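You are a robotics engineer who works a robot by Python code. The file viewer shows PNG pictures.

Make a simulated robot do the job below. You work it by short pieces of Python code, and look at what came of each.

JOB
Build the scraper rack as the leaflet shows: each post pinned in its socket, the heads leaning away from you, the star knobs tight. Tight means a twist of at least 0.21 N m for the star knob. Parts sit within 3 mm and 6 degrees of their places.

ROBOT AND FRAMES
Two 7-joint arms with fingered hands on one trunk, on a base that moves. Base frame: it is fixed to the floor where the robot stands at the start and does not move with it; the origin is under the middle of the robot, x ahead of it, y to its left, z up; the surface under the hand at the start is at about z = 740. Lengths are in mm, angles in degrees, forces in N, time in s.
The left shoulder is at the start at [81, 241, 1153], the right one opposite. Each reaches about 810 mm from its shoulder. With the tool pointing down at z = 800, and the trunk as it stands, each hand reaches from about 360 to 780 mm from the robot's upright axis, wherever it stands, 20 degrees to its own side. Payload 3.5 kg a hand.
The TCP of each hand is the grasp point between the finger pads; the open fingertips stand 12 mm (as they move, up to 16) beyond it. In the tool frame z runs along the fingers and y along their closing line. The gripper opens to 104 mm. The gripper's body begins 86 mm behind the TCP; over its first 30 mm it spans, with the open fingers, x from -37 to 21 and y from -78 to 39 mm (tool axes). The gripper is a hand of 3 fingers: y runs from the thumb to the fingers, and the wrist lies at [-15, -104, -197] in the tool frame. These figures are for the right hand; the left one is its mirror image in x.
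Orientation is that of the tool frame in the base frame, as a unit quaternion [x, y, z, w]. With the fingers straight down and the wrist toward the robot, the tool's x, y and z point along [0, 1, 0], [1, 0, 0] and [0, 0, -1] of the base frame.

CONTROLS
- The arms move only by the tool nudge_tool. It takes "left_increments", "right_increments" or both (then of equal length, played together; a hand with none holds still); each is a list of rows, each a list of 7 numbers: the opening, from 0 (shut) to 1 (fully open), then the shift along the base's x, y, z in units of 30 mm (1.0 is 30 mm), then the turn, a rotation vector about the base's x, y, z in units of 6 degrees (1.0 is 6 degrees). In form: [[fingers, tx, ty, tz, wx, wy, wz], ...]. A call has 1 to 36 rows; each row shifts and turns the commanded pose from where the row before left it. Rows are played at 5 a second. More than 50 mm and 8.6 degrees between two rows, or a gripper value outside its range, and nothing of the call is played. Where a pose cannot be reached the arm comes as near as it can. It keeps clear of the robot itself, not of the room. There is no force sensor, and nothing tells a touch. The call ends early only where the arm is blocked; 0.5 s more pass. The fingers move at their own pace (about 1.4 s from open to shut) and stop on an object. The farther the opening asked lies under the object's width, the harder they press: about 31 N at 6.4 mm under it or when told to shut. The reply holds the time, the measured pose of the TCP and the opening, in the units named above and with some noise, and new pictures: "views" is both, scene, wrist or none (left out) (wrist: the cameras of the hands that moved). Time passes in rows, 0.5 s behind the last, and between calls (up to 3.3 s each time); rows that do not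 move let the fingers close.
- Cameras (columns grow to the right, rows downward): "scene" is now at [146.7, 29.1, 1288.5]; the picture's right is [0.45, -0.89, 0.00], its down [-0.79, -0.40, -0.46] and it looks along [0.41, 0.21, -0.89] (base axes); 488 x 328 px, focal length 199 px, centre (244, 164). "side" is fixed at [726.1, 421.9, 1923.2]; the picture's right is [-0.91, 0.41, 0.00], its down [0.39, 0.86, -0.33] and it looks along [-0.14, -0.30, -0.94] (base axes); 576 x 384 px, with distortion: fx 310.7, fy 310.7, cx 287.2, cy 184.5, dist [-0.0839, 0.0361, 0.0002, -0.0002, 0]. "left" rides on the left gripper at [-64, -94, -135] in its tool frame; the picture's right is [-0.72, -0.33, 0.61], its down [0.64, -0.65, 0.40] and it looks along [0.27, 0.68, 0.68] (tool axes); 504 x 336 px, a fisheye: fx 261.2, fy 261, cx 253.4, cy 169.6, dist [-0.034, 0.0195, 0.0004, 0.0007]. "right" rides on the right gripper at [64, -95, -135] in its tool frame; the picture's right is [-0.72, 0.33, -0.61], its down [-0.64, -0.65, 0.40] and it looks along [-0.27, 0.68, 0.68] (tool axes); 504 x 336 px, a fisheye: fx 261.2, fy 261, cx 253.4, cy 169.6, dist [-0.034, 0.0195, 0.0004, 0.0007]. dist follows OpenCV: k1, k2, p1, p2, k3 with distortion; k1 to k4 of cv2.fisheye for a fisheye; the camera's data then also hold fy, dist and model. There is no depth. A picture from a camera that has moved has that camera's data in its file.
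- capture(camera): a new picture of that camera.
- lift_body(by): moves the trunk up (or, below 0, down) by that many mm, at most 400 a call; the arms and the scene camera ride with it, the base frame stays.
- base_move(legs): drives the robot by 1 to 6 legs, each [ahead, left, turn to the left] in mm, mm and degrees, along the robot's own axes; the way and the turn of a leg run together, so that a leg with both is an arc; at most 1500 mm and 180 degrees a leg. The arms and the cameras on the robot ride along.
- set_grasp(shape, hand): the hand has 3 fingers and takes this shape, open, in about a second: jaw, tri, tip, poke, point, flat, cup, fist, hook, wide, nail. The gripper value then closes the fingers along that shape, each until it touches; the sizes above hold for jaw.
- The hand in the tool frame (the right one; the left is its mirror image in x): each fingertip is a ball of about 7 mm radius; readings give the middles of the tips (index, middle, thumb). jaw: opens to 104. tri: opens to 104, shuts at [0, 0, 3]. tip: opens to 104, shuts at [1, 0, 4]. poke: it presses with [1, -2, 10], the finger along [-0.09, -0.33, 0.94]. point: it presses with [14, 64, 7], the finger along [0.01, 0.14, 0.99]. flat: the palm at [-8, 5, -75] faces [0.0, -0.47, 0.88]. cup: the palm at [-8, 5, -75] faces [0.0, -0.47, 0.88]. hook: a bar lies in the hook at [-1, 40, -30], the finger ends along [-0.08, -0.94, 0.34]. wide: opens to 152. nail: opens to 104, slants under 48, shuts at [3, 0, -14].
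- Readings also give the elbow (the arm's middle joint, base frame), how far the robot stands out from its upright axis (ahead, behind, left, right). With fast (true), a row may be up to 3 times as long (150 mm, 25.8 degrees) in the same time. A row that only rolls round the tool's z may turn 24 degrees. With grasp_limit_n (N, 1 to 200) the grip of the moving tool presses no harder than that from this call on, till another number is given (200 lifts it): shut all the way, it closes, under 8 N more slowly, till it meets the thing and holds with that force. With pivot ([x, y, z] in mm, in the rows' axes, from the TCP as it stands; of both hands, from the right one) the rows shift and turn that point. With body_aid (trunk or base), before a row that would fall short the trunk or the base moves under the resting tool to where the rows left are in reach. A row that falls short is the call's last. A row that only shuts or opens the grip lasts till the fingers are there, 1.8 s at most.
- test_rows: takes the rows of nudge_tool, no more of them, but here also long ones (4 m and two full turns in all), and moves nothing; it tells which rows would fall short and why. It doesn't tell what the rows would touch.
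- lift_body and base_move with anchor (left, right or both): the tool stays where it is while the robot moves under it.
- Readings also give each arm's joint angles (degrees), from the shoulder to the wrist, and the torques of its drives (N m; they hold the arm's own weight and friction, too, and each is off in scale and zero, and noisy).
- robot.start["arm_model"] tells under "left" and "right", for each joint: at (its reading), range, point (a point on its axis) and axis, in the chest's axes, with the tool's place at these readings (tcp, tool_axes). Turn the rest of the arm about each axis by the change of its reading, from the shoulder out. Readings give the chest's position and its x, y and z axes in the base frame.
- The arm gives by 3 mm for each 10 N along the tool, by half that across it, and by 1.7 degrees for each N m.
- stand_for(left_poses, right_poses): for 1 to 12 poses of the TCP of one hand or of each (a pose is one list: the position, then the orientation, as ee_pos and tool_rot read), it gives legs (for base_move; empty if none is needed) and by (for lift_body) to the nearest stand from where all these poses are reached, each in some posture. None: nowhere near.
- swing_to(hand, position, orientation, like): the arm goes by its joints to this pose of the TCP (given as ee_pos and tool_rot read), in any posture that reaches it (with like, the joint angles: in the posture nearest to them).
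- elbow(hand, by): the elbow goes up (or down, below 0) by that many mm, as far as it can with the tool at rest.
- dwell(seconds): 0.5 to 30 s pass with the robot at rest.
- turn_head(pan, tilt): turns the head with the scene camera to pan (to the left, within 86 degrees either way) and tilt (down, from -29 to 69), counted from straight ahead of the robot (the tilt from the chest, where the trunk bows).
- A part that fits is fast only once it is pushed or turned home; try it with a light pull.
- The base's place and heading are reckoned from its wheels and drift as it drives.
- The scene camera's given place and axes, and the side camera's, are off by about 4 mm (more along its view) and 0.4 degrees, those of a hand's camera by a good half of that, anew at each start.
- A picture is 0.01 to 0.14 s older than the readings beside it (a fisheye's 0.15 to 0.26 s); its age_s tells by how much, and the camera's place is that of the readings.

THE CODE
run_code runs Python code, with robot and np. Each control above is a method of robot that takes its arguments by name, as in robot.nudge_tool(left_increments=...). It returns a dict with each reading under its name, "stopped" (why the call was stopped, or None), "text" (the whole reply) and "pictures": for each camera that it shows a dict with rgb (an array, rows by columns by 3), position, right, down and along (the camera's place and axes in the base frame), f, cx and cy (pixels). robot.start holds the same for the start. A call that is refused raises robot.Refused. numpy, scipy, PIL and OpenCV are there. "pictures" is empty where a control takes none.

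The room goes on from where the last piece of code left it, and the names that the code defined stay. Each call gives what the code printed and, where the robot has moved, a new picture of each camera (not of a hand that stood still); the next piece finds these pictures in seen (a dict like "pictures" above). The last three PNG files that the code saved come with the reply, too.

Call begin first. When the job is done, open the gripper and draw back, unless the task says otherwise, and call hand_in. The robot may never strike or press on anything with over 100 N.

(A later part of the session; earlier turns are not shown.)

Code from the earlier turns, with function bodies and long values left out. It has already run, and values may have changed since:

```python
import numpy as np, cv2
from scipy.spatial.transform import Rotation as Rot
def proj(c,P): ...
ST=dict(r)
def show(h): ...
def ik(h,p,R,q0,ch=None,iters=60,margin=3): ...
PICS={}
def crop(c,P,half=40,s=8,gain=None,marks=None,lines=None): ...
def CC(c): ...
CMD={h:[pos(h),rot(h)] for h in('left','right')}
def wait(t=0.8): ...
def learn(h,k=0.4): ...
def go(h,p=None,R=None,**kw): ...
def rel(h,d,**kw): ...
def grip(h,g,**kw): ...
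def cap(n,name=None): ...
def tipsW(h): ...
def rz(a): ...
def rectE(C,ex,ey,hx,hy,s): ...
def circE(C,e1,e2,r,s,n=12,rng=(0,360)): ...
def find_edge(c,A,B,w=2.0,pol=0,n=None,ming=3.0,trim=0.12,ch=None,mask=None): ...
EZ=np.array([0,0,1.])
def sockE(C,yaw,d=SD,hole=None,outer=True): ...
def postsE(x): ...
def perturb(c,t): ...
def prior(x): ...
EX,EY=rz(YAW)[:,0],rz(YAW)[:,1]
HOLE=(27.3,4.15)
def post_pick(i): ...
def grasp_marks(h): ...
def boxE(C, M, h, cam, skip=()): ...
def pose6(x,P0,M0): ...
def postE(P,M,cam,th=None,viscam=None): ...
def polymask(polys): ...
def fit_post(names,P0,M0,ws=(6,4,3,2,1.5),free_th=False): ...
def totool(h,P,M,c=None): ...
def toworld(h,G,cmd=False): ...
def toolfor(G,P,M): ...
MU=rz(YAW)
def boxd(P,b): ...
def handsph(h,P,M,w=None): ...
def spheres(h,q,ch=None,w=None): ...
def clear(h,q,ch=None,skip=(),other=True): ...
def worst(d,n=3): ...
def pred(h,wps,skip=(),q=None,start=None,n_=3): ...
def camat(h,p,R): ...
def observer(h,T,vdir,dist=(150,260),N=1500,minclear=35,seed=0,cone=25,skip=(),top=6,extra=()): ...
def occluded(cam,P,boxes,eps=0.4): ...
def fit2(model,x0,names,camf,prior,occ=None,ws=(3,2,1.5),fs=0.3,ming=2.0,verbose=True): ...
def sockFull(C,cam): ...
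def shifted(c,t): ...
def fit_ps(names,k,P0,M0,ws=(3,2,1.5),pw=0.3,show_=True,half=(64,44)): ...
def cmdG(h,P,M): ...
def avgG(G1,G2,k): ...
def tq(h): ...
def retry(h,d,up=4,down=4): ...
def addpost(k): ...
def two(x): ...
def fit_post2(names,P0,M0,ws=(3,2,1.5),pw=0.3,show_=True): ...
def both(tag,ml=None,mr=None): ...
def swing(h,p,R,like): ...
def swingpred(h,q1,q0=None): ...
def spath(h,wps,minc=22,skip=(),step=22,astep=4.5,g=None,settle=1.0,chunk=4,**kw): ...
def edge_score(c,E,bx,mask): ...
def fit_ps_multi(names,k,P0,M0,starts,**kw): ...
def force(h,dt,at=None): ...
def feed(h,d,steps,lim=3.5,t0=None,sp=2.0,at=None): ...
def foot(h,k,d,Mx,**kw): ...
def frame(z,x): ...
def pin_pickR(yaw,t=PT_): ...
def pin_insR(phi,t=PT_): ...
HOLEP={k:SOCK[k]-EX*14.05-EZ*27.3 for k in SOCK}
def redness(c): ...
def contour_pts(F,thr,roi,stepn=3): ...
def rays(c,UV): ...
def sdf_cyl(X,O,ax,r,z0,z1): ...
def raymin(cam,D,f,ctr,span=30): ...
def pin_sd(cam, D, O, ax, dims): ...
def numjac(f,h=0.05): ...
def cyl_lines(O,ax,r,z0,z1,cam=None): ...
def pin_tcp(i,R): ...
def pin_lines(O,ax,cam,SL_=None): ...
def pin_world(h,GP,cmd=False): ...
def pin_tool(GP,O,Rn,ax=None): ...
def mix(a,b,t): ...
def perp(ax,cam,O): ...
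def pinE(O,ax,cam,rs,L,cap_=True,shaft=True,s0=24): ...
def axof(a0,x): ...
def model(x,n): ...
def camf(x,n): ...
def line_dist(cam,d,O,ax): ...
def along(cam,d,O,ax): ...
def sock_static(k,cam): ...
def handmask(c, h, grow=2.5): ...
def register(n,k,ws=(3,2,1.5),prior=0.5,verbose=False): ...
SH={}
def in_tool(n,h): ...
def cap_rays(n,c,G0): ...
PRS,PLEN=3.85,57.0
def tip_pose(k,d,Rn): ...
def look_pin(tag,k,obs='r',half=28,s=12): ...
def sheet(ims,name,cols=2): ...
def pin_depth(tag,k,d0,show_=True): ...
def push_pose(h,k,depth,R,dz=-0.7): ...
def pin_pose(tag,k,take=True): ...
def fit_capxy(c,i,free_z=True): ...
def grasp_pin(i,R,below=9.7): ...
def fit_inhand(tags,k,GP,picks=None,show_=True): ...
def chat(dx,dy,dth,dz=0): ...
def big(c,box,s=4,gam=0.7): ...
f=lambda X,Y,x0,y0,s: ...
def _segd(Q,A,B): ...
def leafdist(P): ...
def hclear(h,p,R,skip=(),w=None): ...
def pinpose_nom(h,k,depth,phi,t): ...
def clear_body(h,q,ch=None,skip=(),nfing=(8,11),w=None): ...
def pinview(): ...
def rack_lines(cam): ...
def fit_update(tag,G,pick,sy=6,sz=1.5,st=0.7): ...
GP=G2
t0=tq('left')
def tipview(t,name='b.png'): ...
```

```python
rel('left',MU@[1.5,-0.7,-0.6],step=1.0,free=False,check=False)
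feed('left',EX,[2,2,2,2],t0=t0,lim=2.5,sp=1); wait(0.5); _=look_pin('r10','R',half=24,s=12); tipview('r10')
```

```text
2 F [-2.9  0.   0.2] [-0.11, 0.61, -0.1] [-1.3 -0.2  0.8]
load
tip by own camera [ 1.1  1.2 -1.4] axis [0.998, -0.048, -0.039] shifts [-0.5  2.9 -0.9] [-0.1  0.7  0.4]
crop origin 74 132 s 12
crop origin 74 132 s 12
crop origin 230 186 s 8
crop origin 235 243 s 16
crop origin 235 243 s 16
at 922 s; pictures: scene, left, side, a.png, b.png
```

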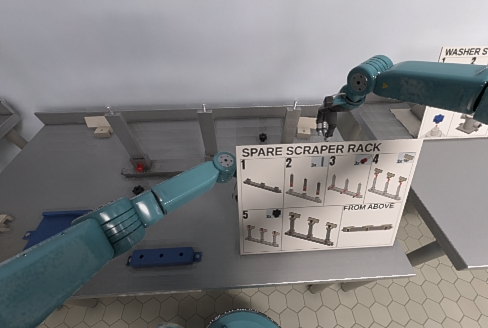

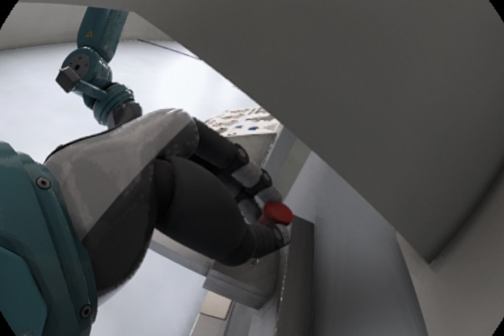

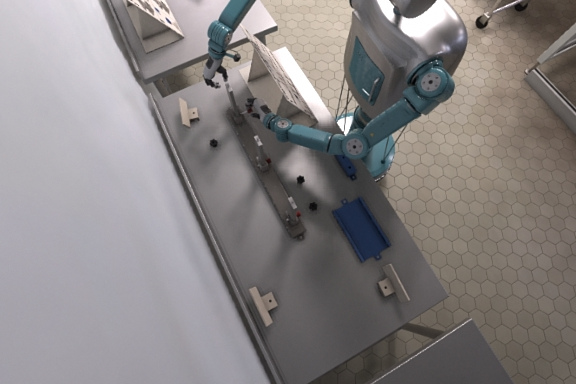

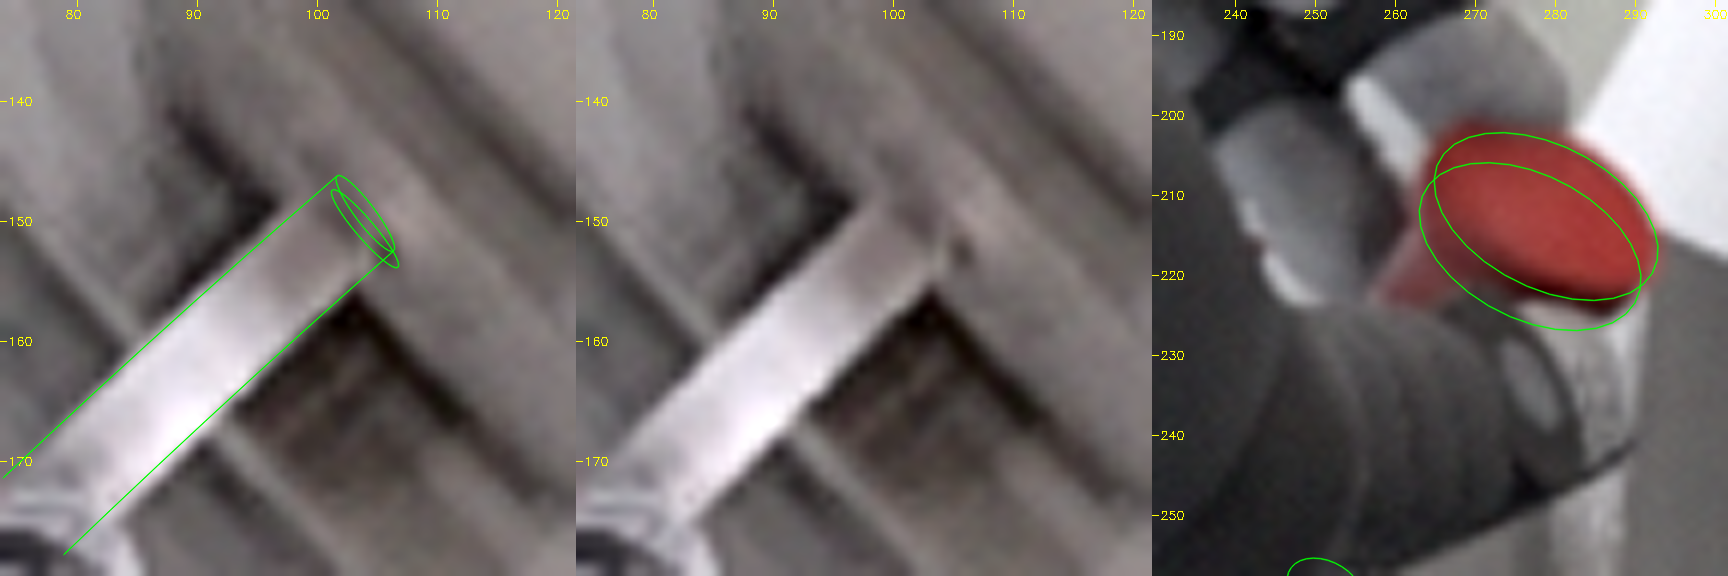

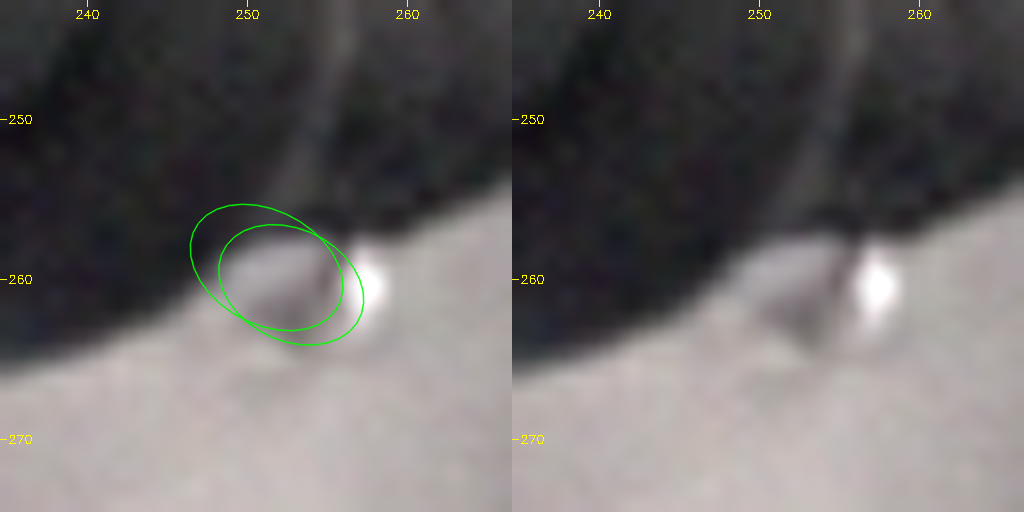

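```python
rel('left',-EX*3,step=1.5,free=False,check=False)
rel('left',MU@[0,-1.7,0],step=1.0,free=False,check=False); wait(0.5)
cr,O,ax=look_pin('r11','R',half=16,s=18); print(force('left',tq('left')-t0)); tipview('r11')
```

```text
tip by own camera [ 0.4 -1.5 -1.3] axis [0.998, -0.048, -0.039] shifts [-0.   1.5 -1.2] [-0.2  0.6  0.6]
crop origin 82 140 s 18
crop origin 82 140 s 18
crop origin 242 198 s 12
[ 0.2  0.  -0.4]
crop origin 234 246 s 16
crop origin 234 246 s 16
at 926 s; pictures: scene, side, a.png, b.png
```

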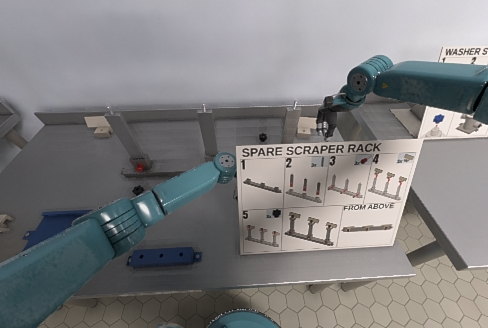

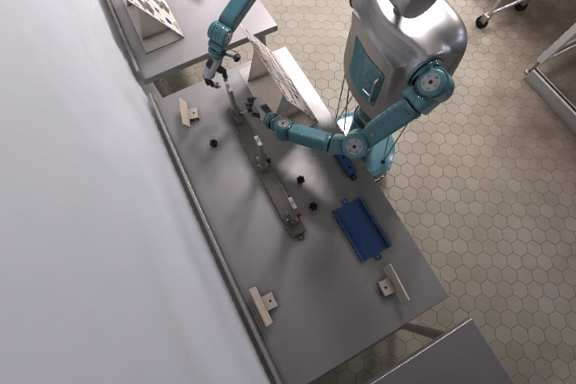

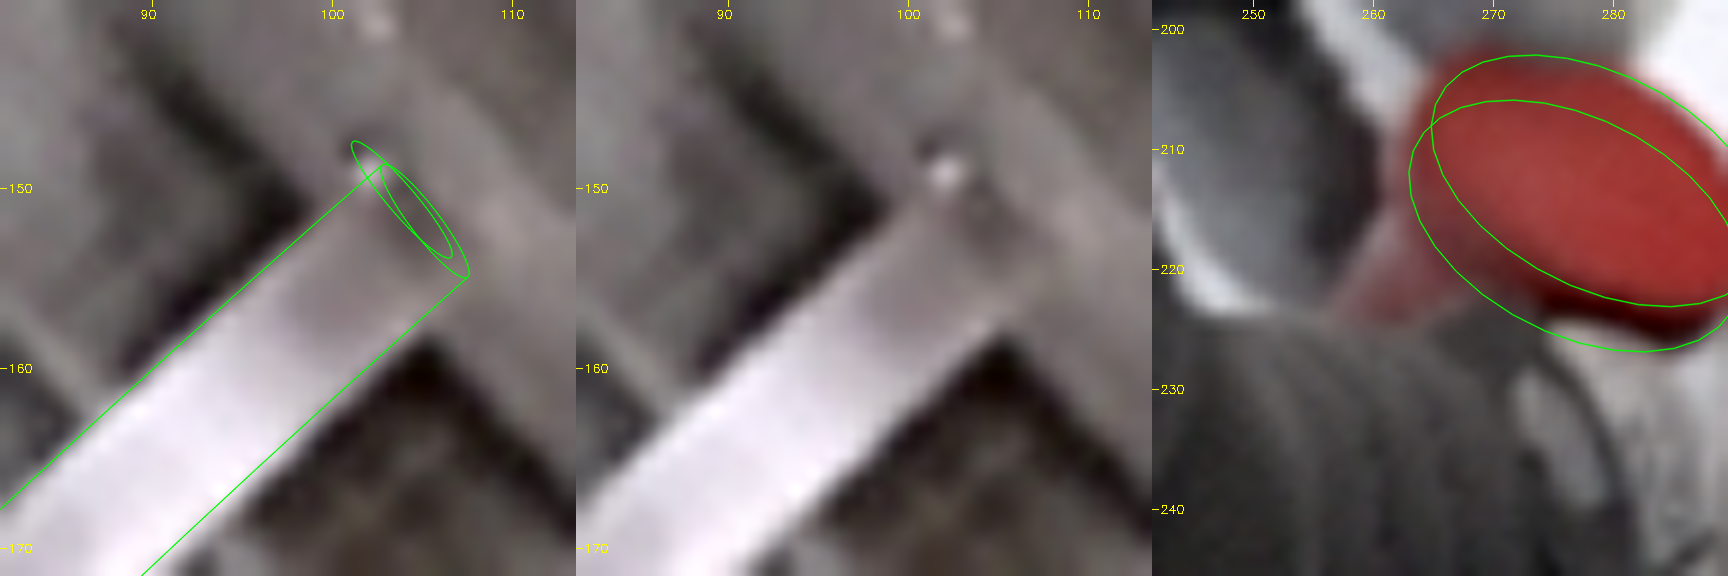

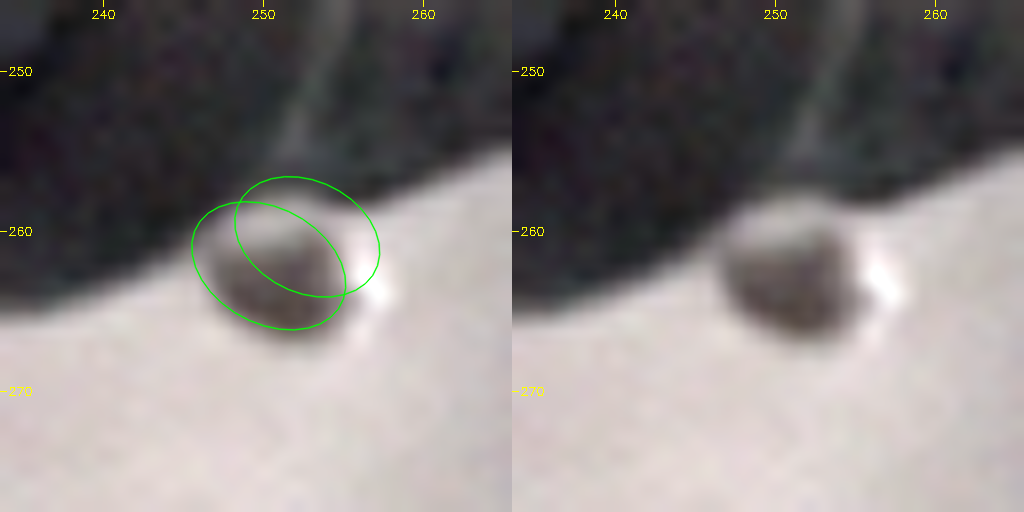

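```python
rel('left',MU@[0,1.0,0.2],step=1.0,free=False,check=False); wait(0.5)
cr,O,ax=look_pin('r12','R',half=16,s=18); print(force('left',tq('left')-t0)); tipview('r12')
```

```text
tip by own camera [-0.2 -0.1 -1.2] axis [0.998, -0.048, -0.039] shifts [ 0.6  2.  -0.3] [-0.1  0.7  0.2]
crop origin 82 140 s 18
crop origin 82 140 s 18
crop origin 242 198 s 12
[-0.4  0.9  0.2]
crop origin 234 245 s 16
crop origin 234 245 s 16
at 928 s; pictures: scene, side, a.png, b.png
```

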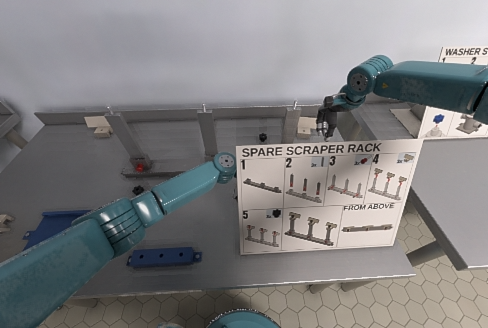

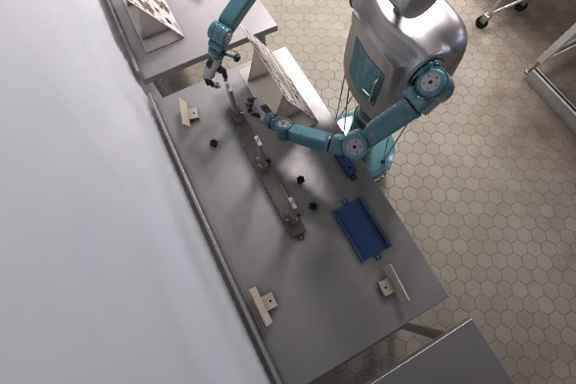

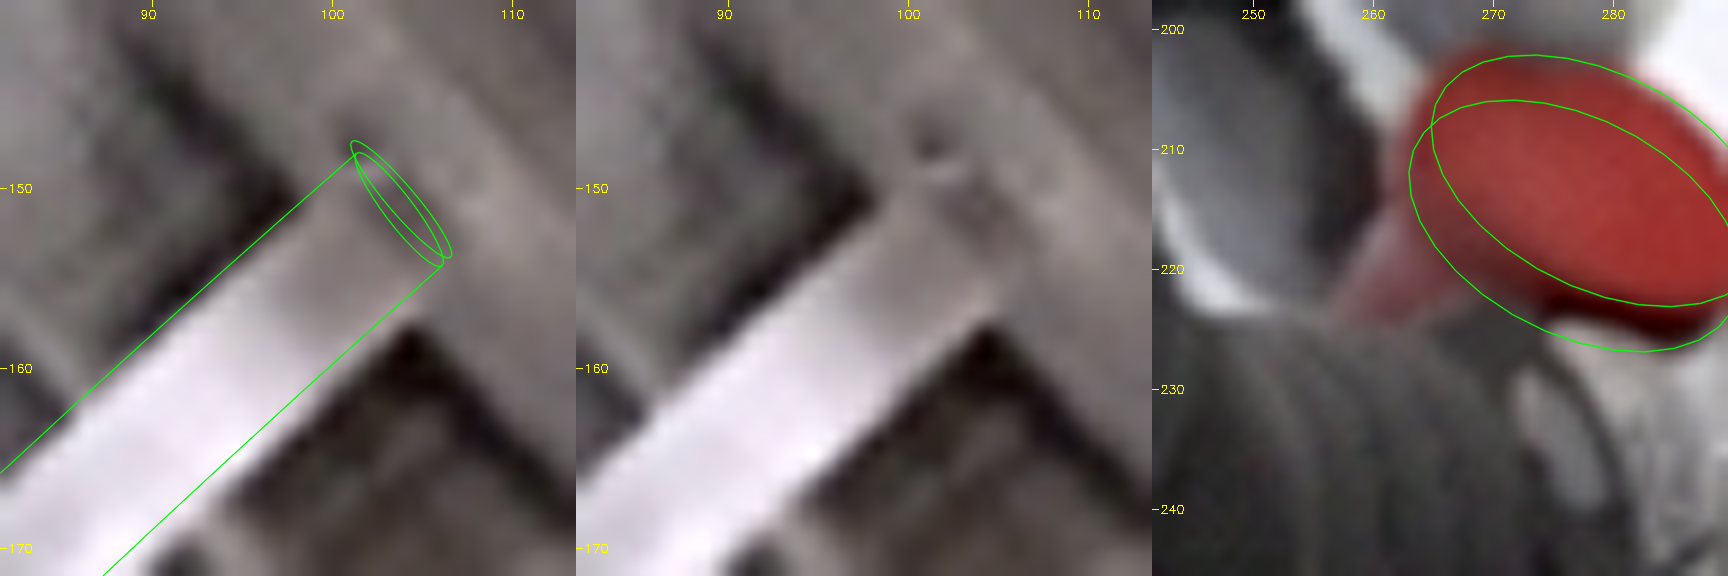

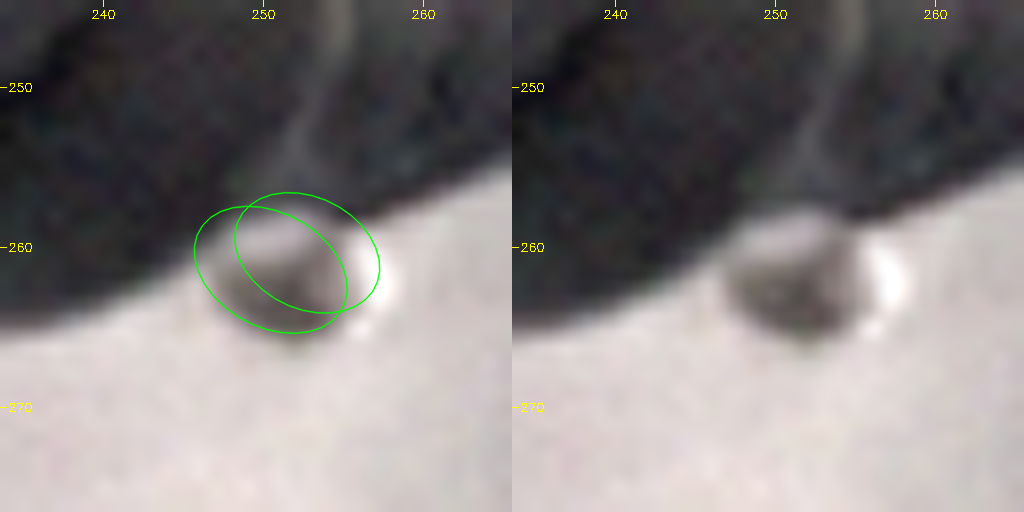

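```python
feed('left',EX,[1.5,1.5,2,2],t0=t0,lim=2.5,sp=0.8); wait(0.5); _=look_pin('r13','R',half=16,s=18); tipview('r13')
```

```text
1.5 F [-2.  -0.7  0.3] [-0.12, 0.47, -0.09] [ 0.1  0.3 -0.4]
3.0 F [-4.6 -0.8  0.3] [-0.22, 1.0, -0.18] [-1.1  0.3 -0.4]
load
tip by own camera [ 1.7 -0.3 -1.2] axis [0.998, -0.051, -0.042] shifts [-0.1  1.9  0.5] [-0.1  0.7  0.3]
crop origin 82 140 s 18
crop origin 82 140 s 18
crop origin 242 198 s 12
crop origin 235 244 s 16
crop origin 235 244 s 16
at 932 s; pictures: scene, side, a.png, b.png
```

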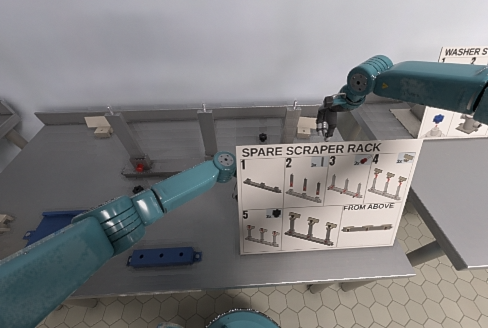

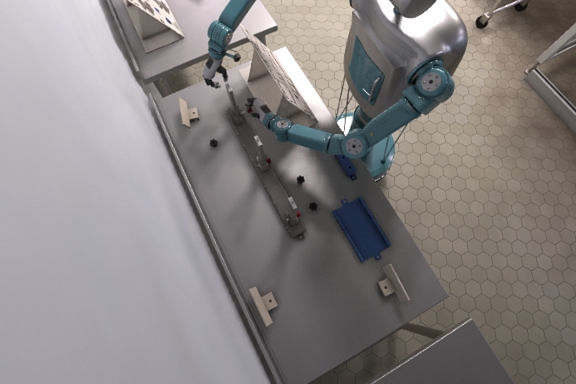

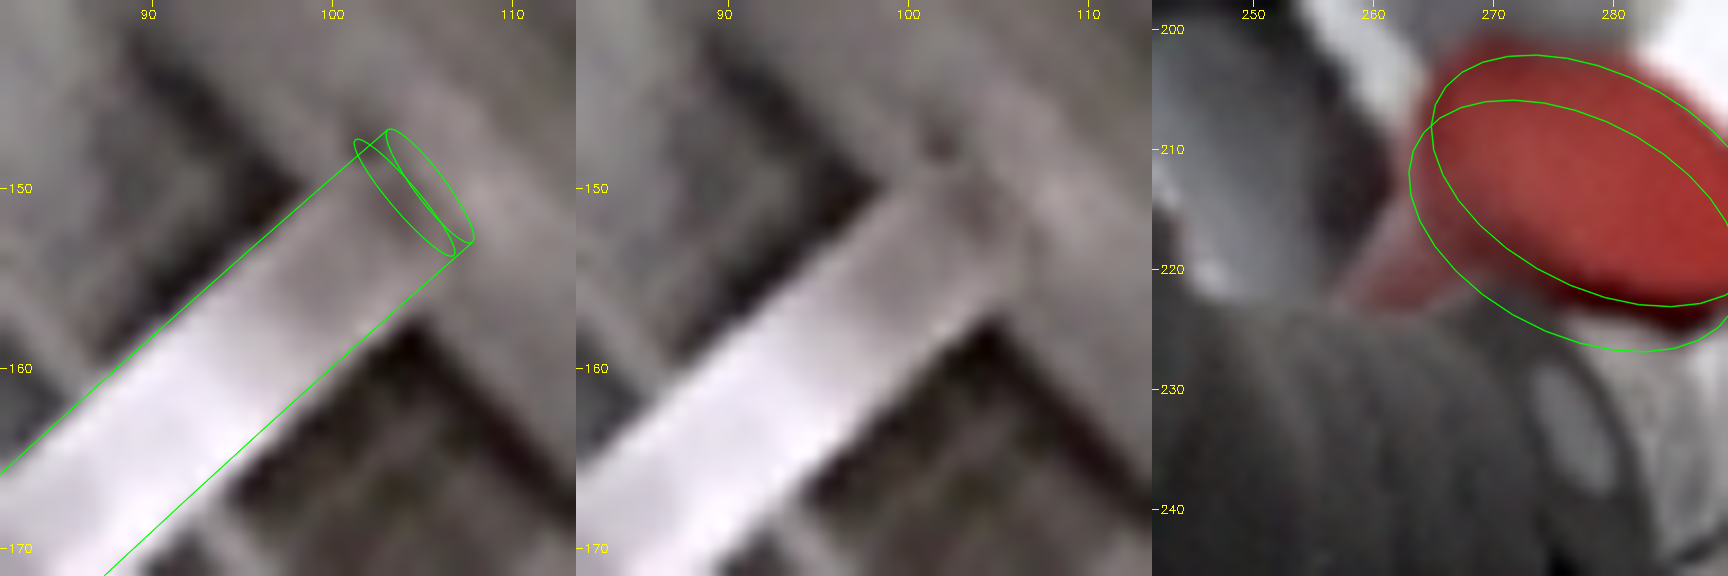

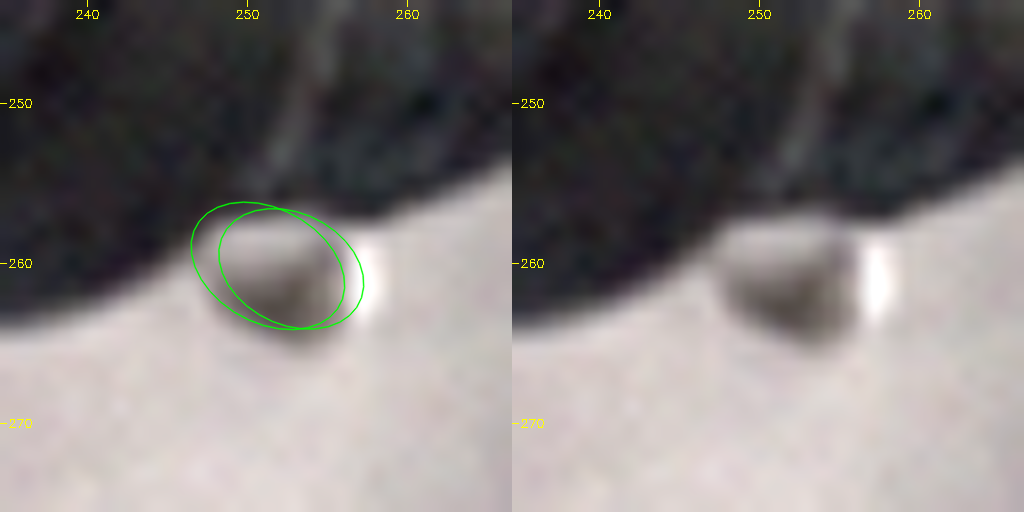

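```python
rel('left',-EX*4.5,step=1.5,free=False,check=False)
rel('left',MU@[0,1.2,-3.2],step=1.0,free=False,check=False); wait(0.5)
cr,O,ax=look_pin('r14','R',half=16,s=18); print(force('left',tq('left')-t0)); tipview('r14')
print(proj(shifted(CC(PICS['r14l']),SH['r14l']),np.array([HOLEP['R'],HOLEP['R']-EX*3,HOLEP['R']+EY*3,HOLEP['R']+EZ*3])))
print(proj(cr,np.array([HOLEP['R'],HOLEP['R']-EX*3,HOLEP['R']+EY*3,HOLEP['R']+EZ*3])))
```

```text
tip by own camera [-1.8  0.8 -4.9] axis [0.998, -0.047, -0.039] shifts [0.4 2.1 0.2] [-0.1  0.7  0.5]
crop origin 82 140 s 18
crop origin 82 140 s 18
crop origin 242 198 s 12
[ 0.2  0.2 -0.1]
crop origin 230 244 s 16
crop origin 230 244 s 16
[[245.9 260.1]
 [247.2 257.9]
 [245.1 262.6]
 [242.5 258.6]]
[[103.8 150.7]
 [101.6 152.8]
 [101.8 148.5]
 [103.7 149.8]]
at 936 s; pictures: scene, left, side, a.png, b.png
```

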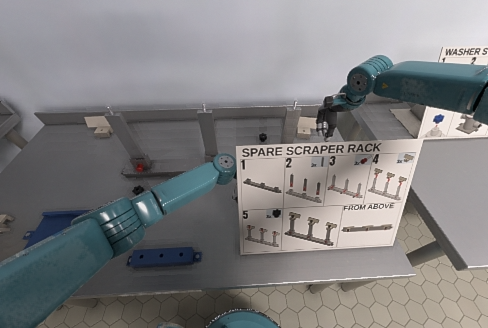

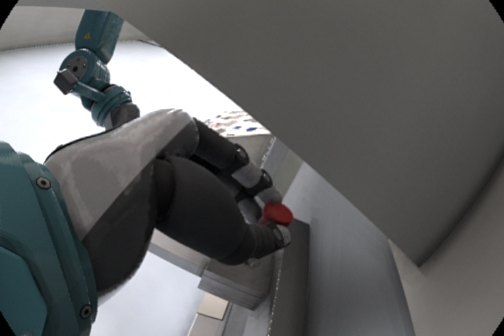

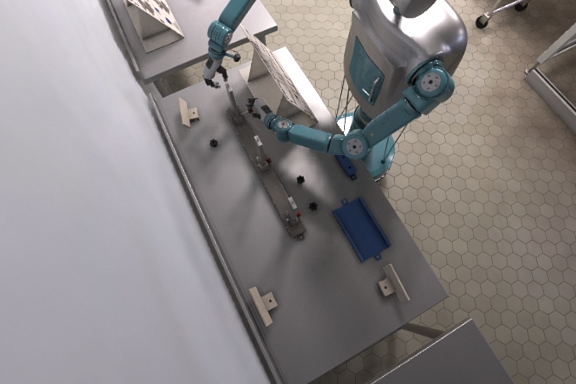

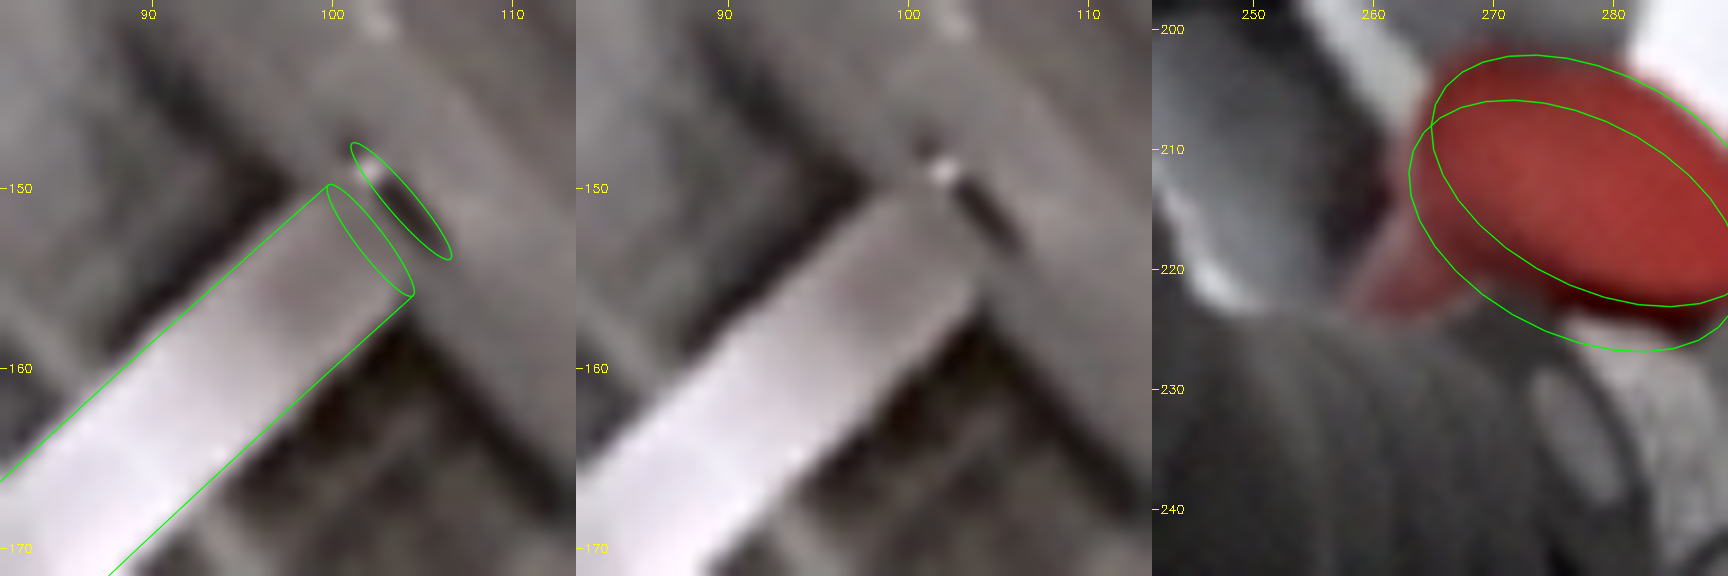

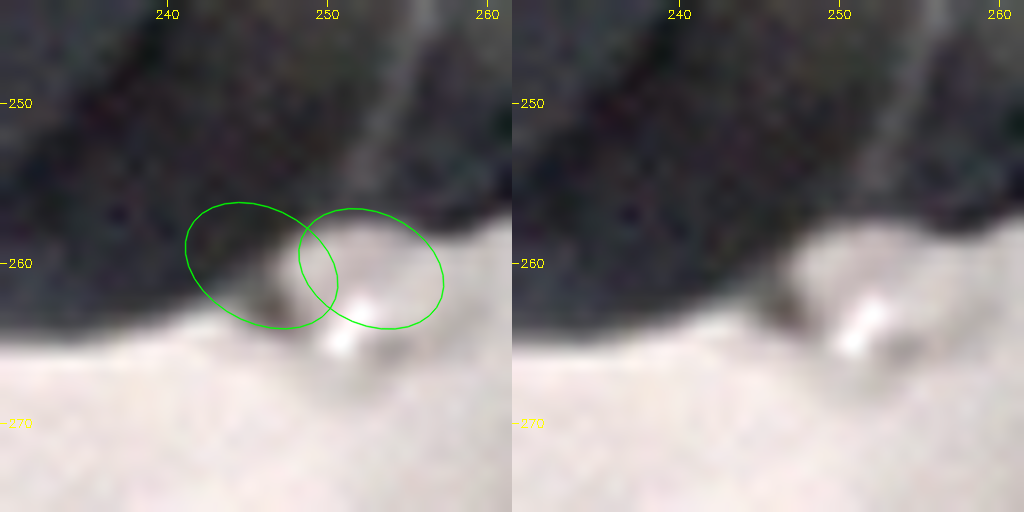

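```python
from scipy.ndimage import map_coordinates
def gray(t): return PICS[t]['rgb'].astype(np.float32).mean(2)
def shaft(t,H=(103.8,150.7)):
    g=gray(t+'r'); d=np.array([0.735,-0.678]); n=np.array([0.678,0.735]); out=[]
    for a in np.arange(-26,-5,1.0):
        s=np.arange(-9,9.01,0.1); P=np.array(H)+d*a+s[:,None]*n; v=map_coordinates(g,[P[:,1],P[:,0]],order=3); gr=np.gradient(v)
        i=np.argmax(gr*(s<0)*(s>-7.5)); j=np.argmin(gr*(s>0)*(s<7.5)); out.append((a,s[i],s[j]))
    o=np.array(out); m=(o[:,1]+o[:,2])/2; k=np.polyfit(o[:,0],m,1); r=m-np.polyval(k,o[:,0]); ok_=np.abs(r)<max(0.3,1.5*np.median(np.abs(r))); k=np.polyfit(o[ok_,0],m[ok_],1)
    return k[1],np.degrees(k[0]),np.median(o[:,2]-o[:,1])
def track(t,ref='r13',box=(203,272,280,318)):
    x0,y0,x1,y1=box; f=lambda n:np.log(cv2.GaussianBlur(gray(n+'l'),(0,0),0.8)+10)
    A=f(ref)[y0:y1,x0:x1]; B=f(t); r=cv2.matchTemplate(B[y0-12:y1+12,x0-14:x1+14],A,cv2.TM_CCOEFF_NORMED); j,i=np.unravel_index(np.argmax(r),r.shape)
    W=np.array([[1,0,x0+i-14],[0,1,y0+j-12]],np.float32); cc,W=cv2.findTransformECC(A,B,W,cv2.MOTION_AFFINE,(3,100,1e-5),None,1)
    return W@np.array([251.7-x0,261-y0,1]),cc
for t in ('r4','r5','r6','r7','r8','r9','r10','r11','r12','r13','r14'):
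    uv,cc=track(t); print(t,np.round(uv,2).tolist(),round(cc,3),np.round(shaft(t),2).tolist())
ims=[]
for t in ('r4','r5','r14','r6','r8','r13'):
    im=gray(t+'l')[250:274,240:266]; ref=np.median(gray(t+'l')[270:276,238:244]); im=np.clip((im/ref-0.6)/0.6,0,1)*255
    ims.append(cv2.resize(np.dstack([im]*3).astype(np.uint8),None,fx=20,fy=20,interpolation=cv2.INTER_CUBIC))
sheet(ims,'a.png',3)
```

```text
r4 [243.13, 272.07] 0.987 [1.67, -4.29, 8.5]
r5 [251.02, 269.0] 0.995 [1.16, 0.15, 8.7]
r6 [256.74, 262.84] 0.996 [-0.87, -0.28, 8.6]
r7 [248.82, 259.47] 0.997 [-1.28, 0.56, 8.6]
r8 [248.26, 258.98] 0.997 [-0.26, -0.93, 8.5]
r9 [251.34, 263.02] 0.998 [-0.72, 0.17, 8.6]
r10 [251.48, 260.12] 0.999 [-1.77, -2.11, 8.5]
r11 [250.15, 264.73] 0.998 [1.7, -0.53, 8.6]
r12 [250.45, 263.39] 0.999 [0.73, -0.5, 8.6]
r13 [251.7, 261.0] 1.0 [0.43, -0.39, 8.6]
r14 [244.09, 261.18] 0.994 [-0.06, -1.42, 8.4]
at 936 s; pictures: a.png
```

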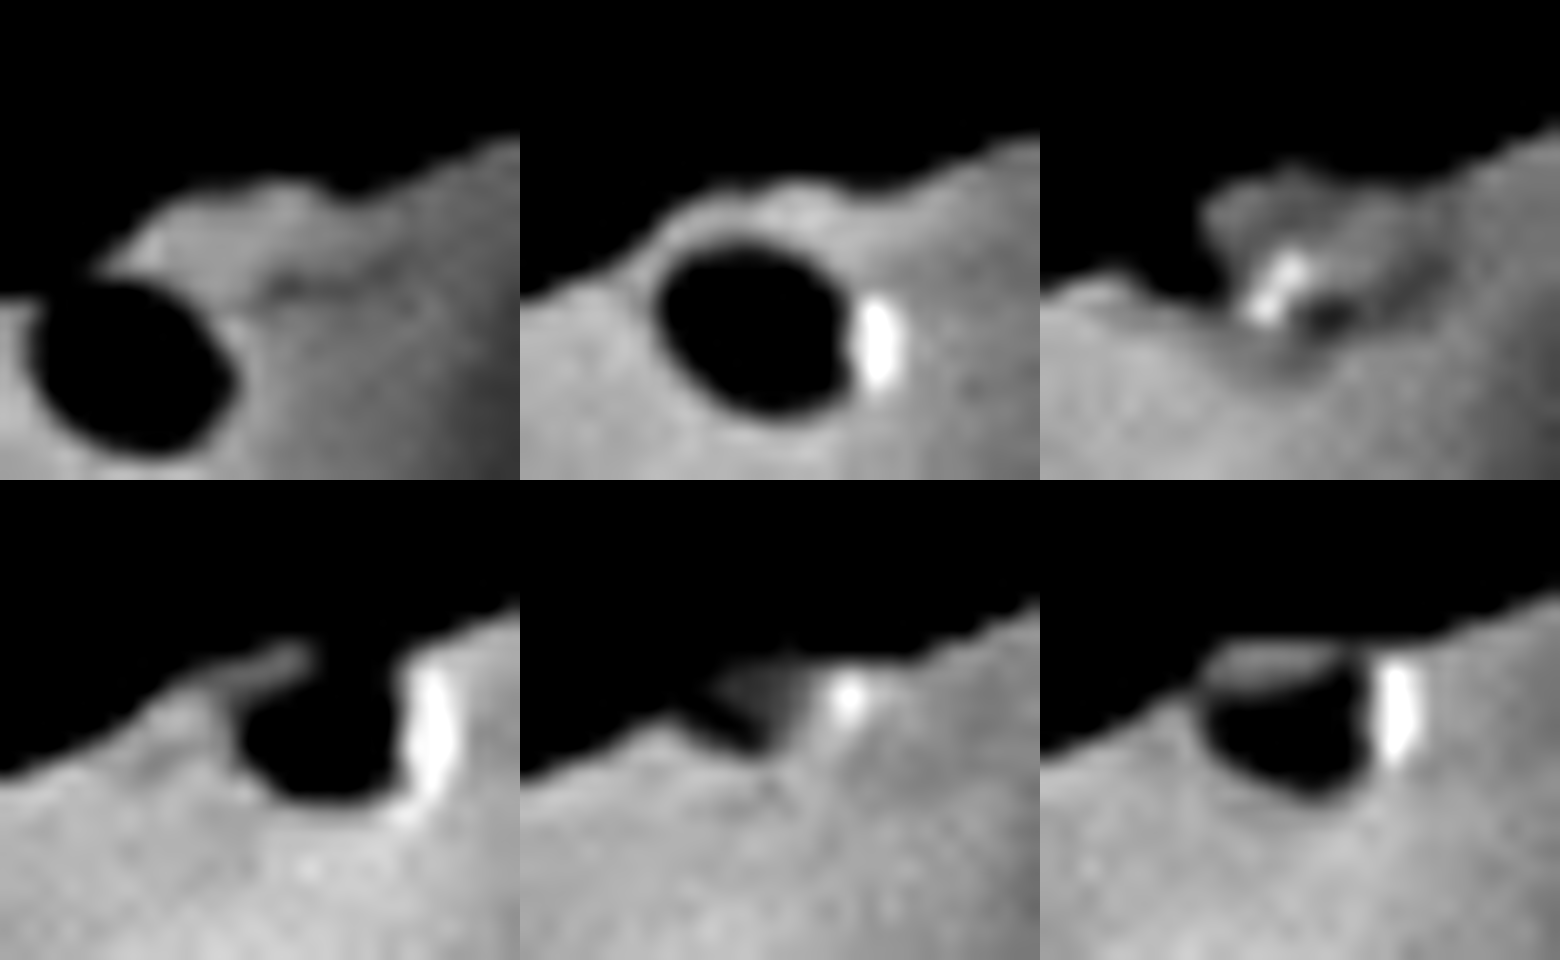

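```python
PROBES=[]
def probe(n,maxd=7):
    s=0; hit=False
    for st in (1.5,1.3,1.3,1.3,1.5):
        rel('left',EX*st,step=0.8,free=False,check=False,settle=0.5); s+=st
        F=force('left',tq('left')-t0)
        if -F@EX>1.6: hit=True; break
    wait(0.5); both(n); uv,cc=track(n); sh=shaft(n)
    print(n,'hit' if hit else 'FREE',round(s,1),F,'track',np.round(uv,1),'lat',np.round(sh,2).tolist()); PROBES.append((n,hit,uv,sh))
    return hit,s
hit,s=probe('q1')
_=look_pin('r15','R',half=16,s=18); tipview('r15')
```

```text
q1 FREE 6.9 [0.1 1.2 0.5] track [247.  254.9] lat [0.12, -0.58, 8.4]
tip by own camera [ 4.2  1.  -5.3] axis [0.998, -0.048, -0.041] shifts [-0.2  1.2  0.2] [-0.1  0.7  0.3]
crop origin 82 140 s 18
crop origin 82 140 s 18
crop origin 242 198 s 12
crop origin 232 239 s 16
crop origin 232 239 s 16
at 943 s; pictures: scene, left, side, a.png, b.png
```

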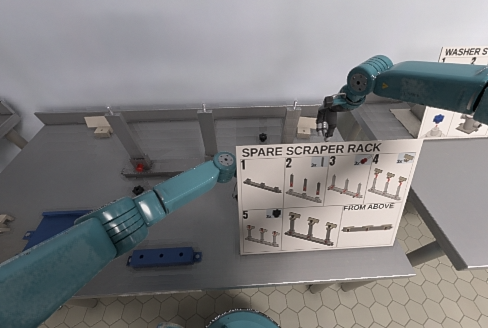

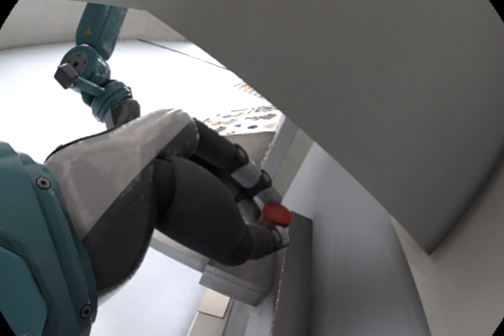

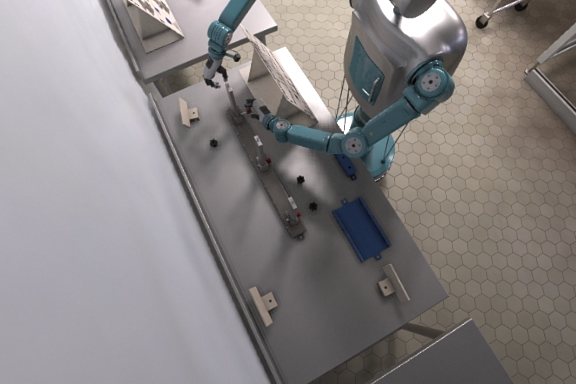

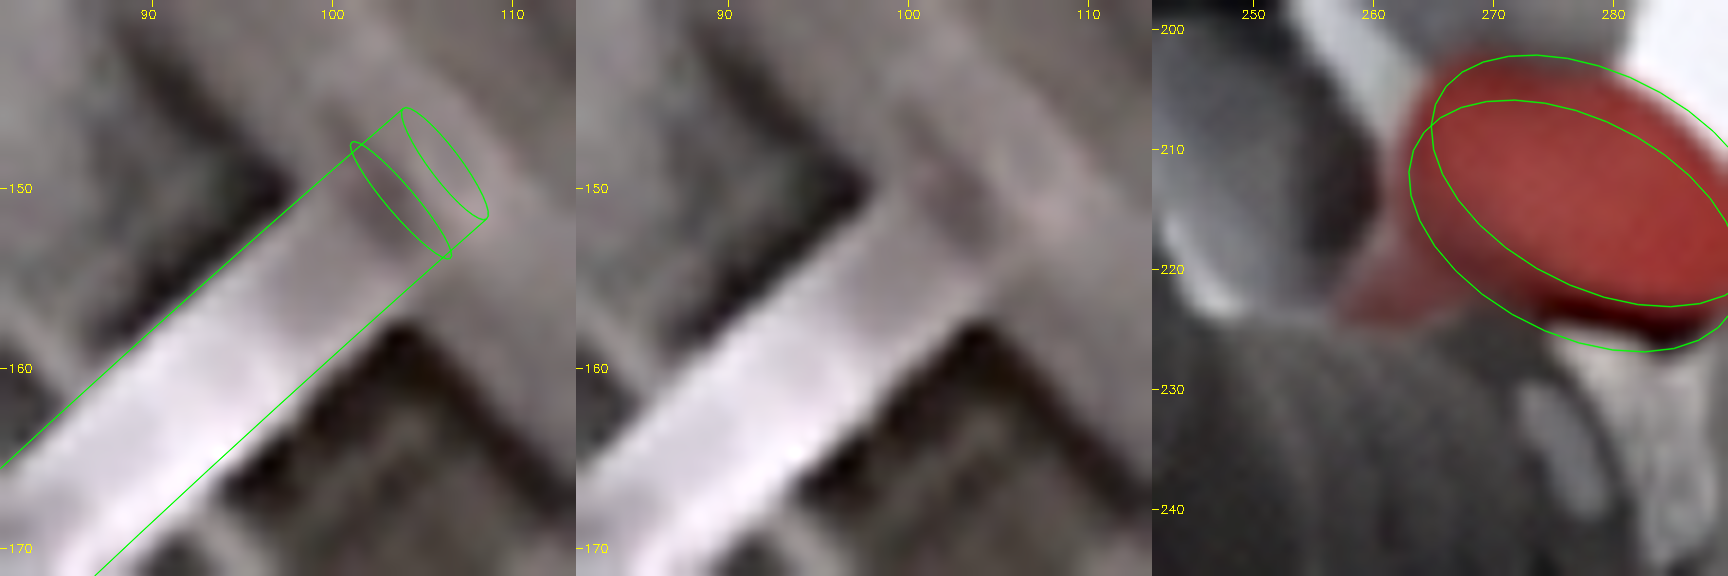

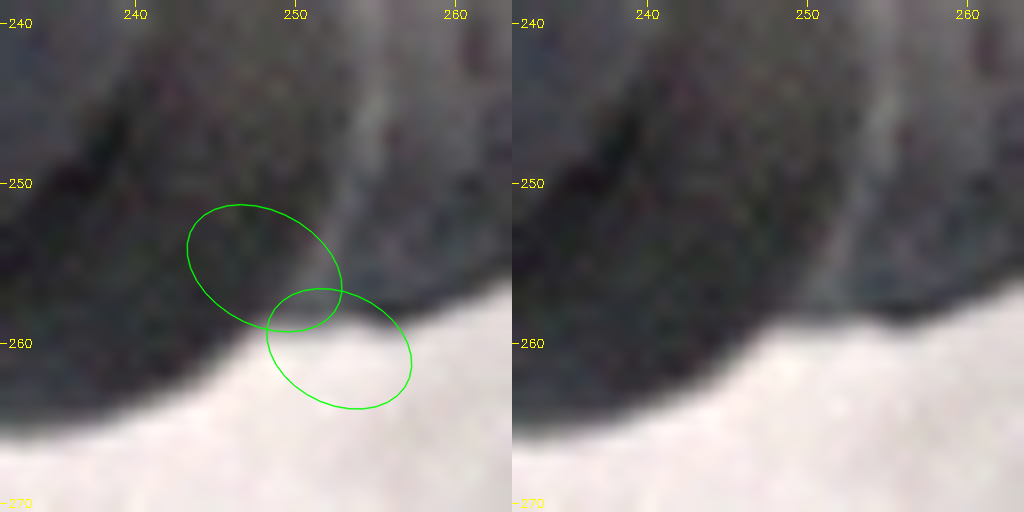

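```python
def pivot_move(h,P,rv,d=(0,0,0),**kw):
    Rr_=Rot.from_rotvec(rv,degrees=True); p,R=CMD[h]; return go(h,P+Rr_.apply(p-P)+np.array(d,float),Rr_*R,free=False,check=False,**kw)
for i in range(2):
    pivot_move('left',HOLEP['R']+EX*2,MU@[0,1.4,1.5],EX*0.5,step=1,astep=0.7); print(force('left',tq('left')-t0),worst(clear_body('left',ST['left_joint angles'],nfing=(),skip=('rail',))))
feed('left',EX,[2,2,2,2,3],t0=t0,lim=3,sp=1); wait(0.5); _=look_pin('r16','R',half=36,s=8); print(shaft('r16'))
```

```text
[-0.3  1.1  0.5] {'leaf2': 25, 'sockR8': 25, 'postR8': 32}
[ 0.  -0.  -0.4] {'sockR8': 24, 'leaf2': 25, 'postR8': 31}
2 F [ 0.8 -1.  -1. ] [-0.01, -0.09, 0.04] [-0.  -0.   0.6]
4 F [-0.5  1.3  0.4] [-0.02, -0.02, 0.02] [-1.   0.5 -0.1]
6 F [-0.7  1.6  0.2] [0.02, -0.01, -0.05] [-0.8 -0.2  0.5]
8 F [-0.4  1.4  0.5] [-0.04, -0.07, 0.0] [0.6 0.7 0. ]
11 F [ 0.1 -0.1 -0.3] [-0.02, -0.02, -0.01] [-1.6  0.1  0.2]
tip by own camera [15.3  1.  -5. ] axis [0.996, 0.002, -0.089] shifts [-0.2  1.8 -0.7] [-0.1  0.7  0.6]
crop origin 62 120 s 8
crop origin 62 120 s 8
crop origin 212 168 s 5
(np.float64(0.6864892714268049), np.float64(1.8274360031387922), np.float64(8.39999999999997))
at 952 s; pictures: scene, left, side, a.png
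```

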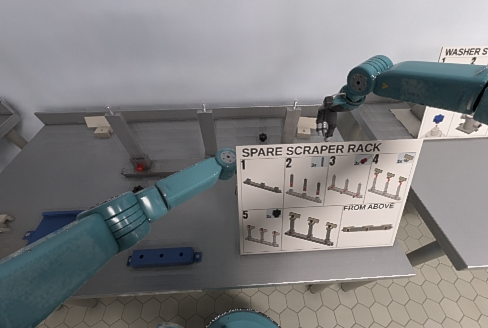

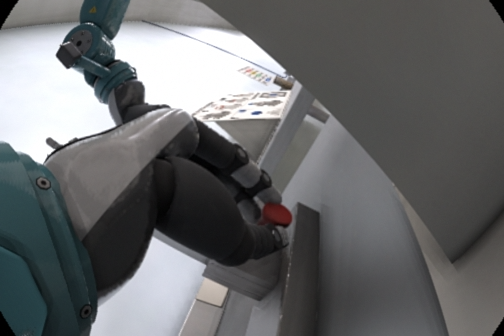

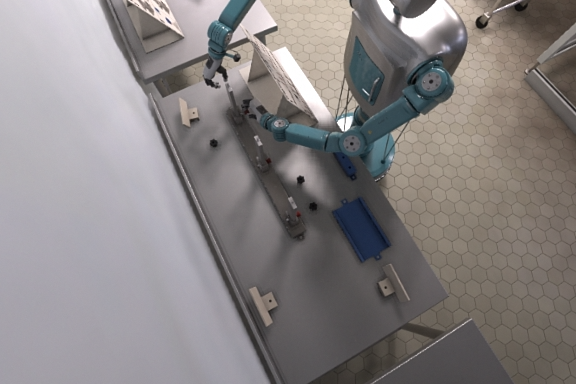

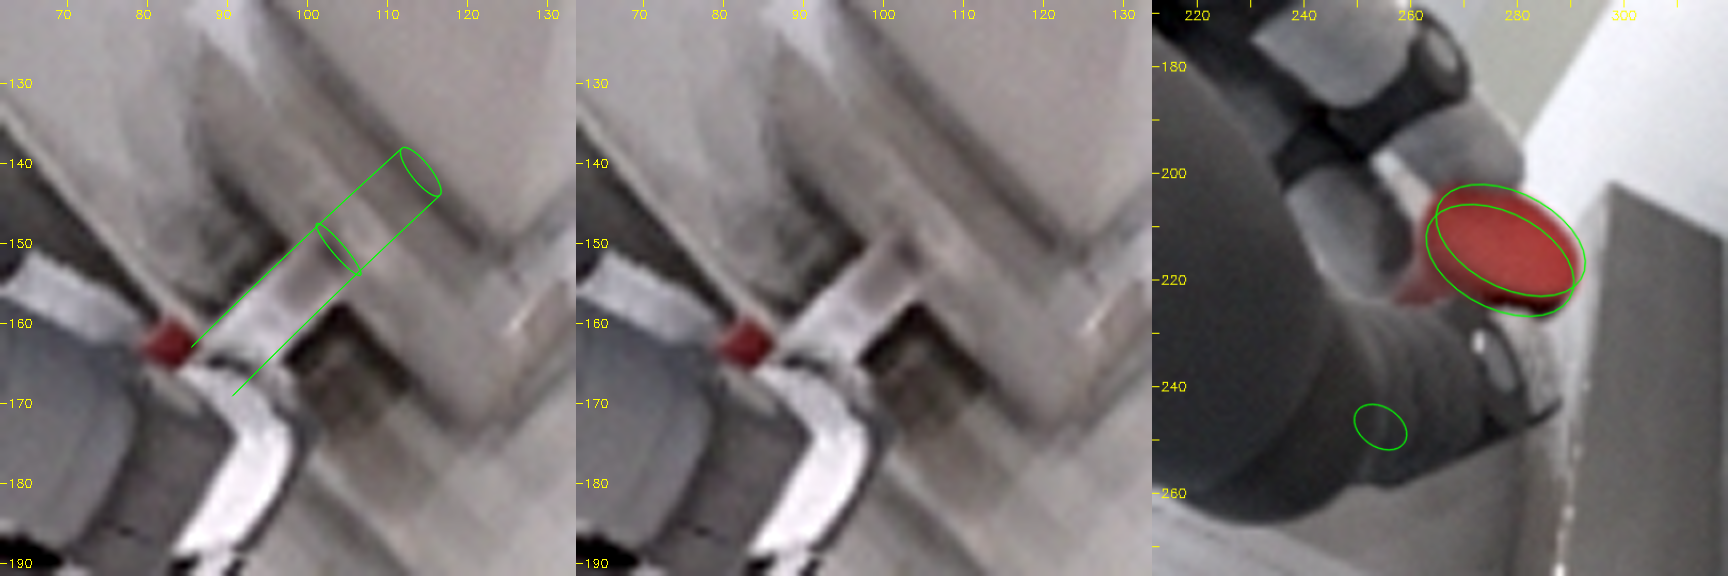

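```python
feed('left',EX,[3,3,2.5,2],t0=t0,lim=3.5,sp=1); wait(0.5); _=look_pin('r17','R',half=36,s=8)
print(worst(clear_body('left',ST['left_joint angles'],nfing=(),skip=('rail',)),5)); show('left')
for t,phi in ((10,30),(14,32),(18,33),(22,35)):
    Rq=pin_insR(phi,t)
    for d in (14,37):
        p=HOLEP['R']+EX*(d-PLEN-7)+[0,0,-1.5]-Rq.apply([8.5,10,4.3]); q,e=ik('left',p,Rq,ST['left_joint angles']); print(t,phi,d,round(e),worst(clear_body('left',q,nfing=(),skip=('rail',),w=8),4))
```

```text
3 F [-0.3  1.   0.6] [-0.04, -0.04, -0.01] [1.1 0.8 0.6]
6 F [-0.3  0.7  0.3] [-0.01, 0.01, 0.03] [ 0.4  0.8 -0.1]
8.5 F [-0.3  1.2 -1.1] [0.16, -0.03, -0.01] [0.2 1.6 0.2]
10.5 F [ 0.1 -0.8 -1.7] [0.1, 0.05, -0.01] [-1.5  0.2  0. ]
tip by own camera [26.2  1.3 -4.2] axis [0.996, 0.001, -0.091] shifts [0.  2.1 0.4] [0.  0.8 0.3]
crop origin 62 121 s 8
crop origin 62 121 s 8
crop origin 212 168 s 5
{'sockR8': 4, 'postR8': 11, 'leaf4': 28, 'table11': 37, 'postM0': 45}
left pos [ 596.  -307.8  795.8] w 9.8 x [0.901, 0.261, 0.347] y [0.018, -0.821, 0.571] z [0.434, -0.508, -0.744] 
   q [58.0, 1.1, -64.7, 49.8, 123.4, -24.4, -106.2] tq [13.62, -2.96, 3.85, 3.23, 0.47, 0.35, -0.01] elb [313.2, 52.2, 963.5] t 958.2
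10 30 14 0 {'table11': 28, 'leaf2': 36, 'postM0': 37, 'sockR8': 40}
10 30 37 0 {'postM0': 16, 'sockR8': 17, 'postR8': 24, 'table11': 28}
14 32 14 0 {'table11': 26, 'leaf2': 27, 'sockR8': 40, 'postR8': 47}
14 32 37 0 {'sockR8': 17, 'postR8': 24, 'table11': 26, 'postM0': 28}
18 33 14 0 {'leaf2': 19, 'table11': 26, 'sockR8': 40, 'postR8': 47}
18 33 37 0 {'sockR8': 17, 'postR8': 24, 'table11': 26, 'leaf4': 38}
22 35 14 0 {'leaf2': 11, 'table11': 25, 'sockR8': 40, 'postR8': 47}
22 35 37 0 {'sockR8': 17, 'table11': 24, 'postR8': 24, 'leaf2': 31}
at 958 s; pictures: scene, left, side, a.png
```

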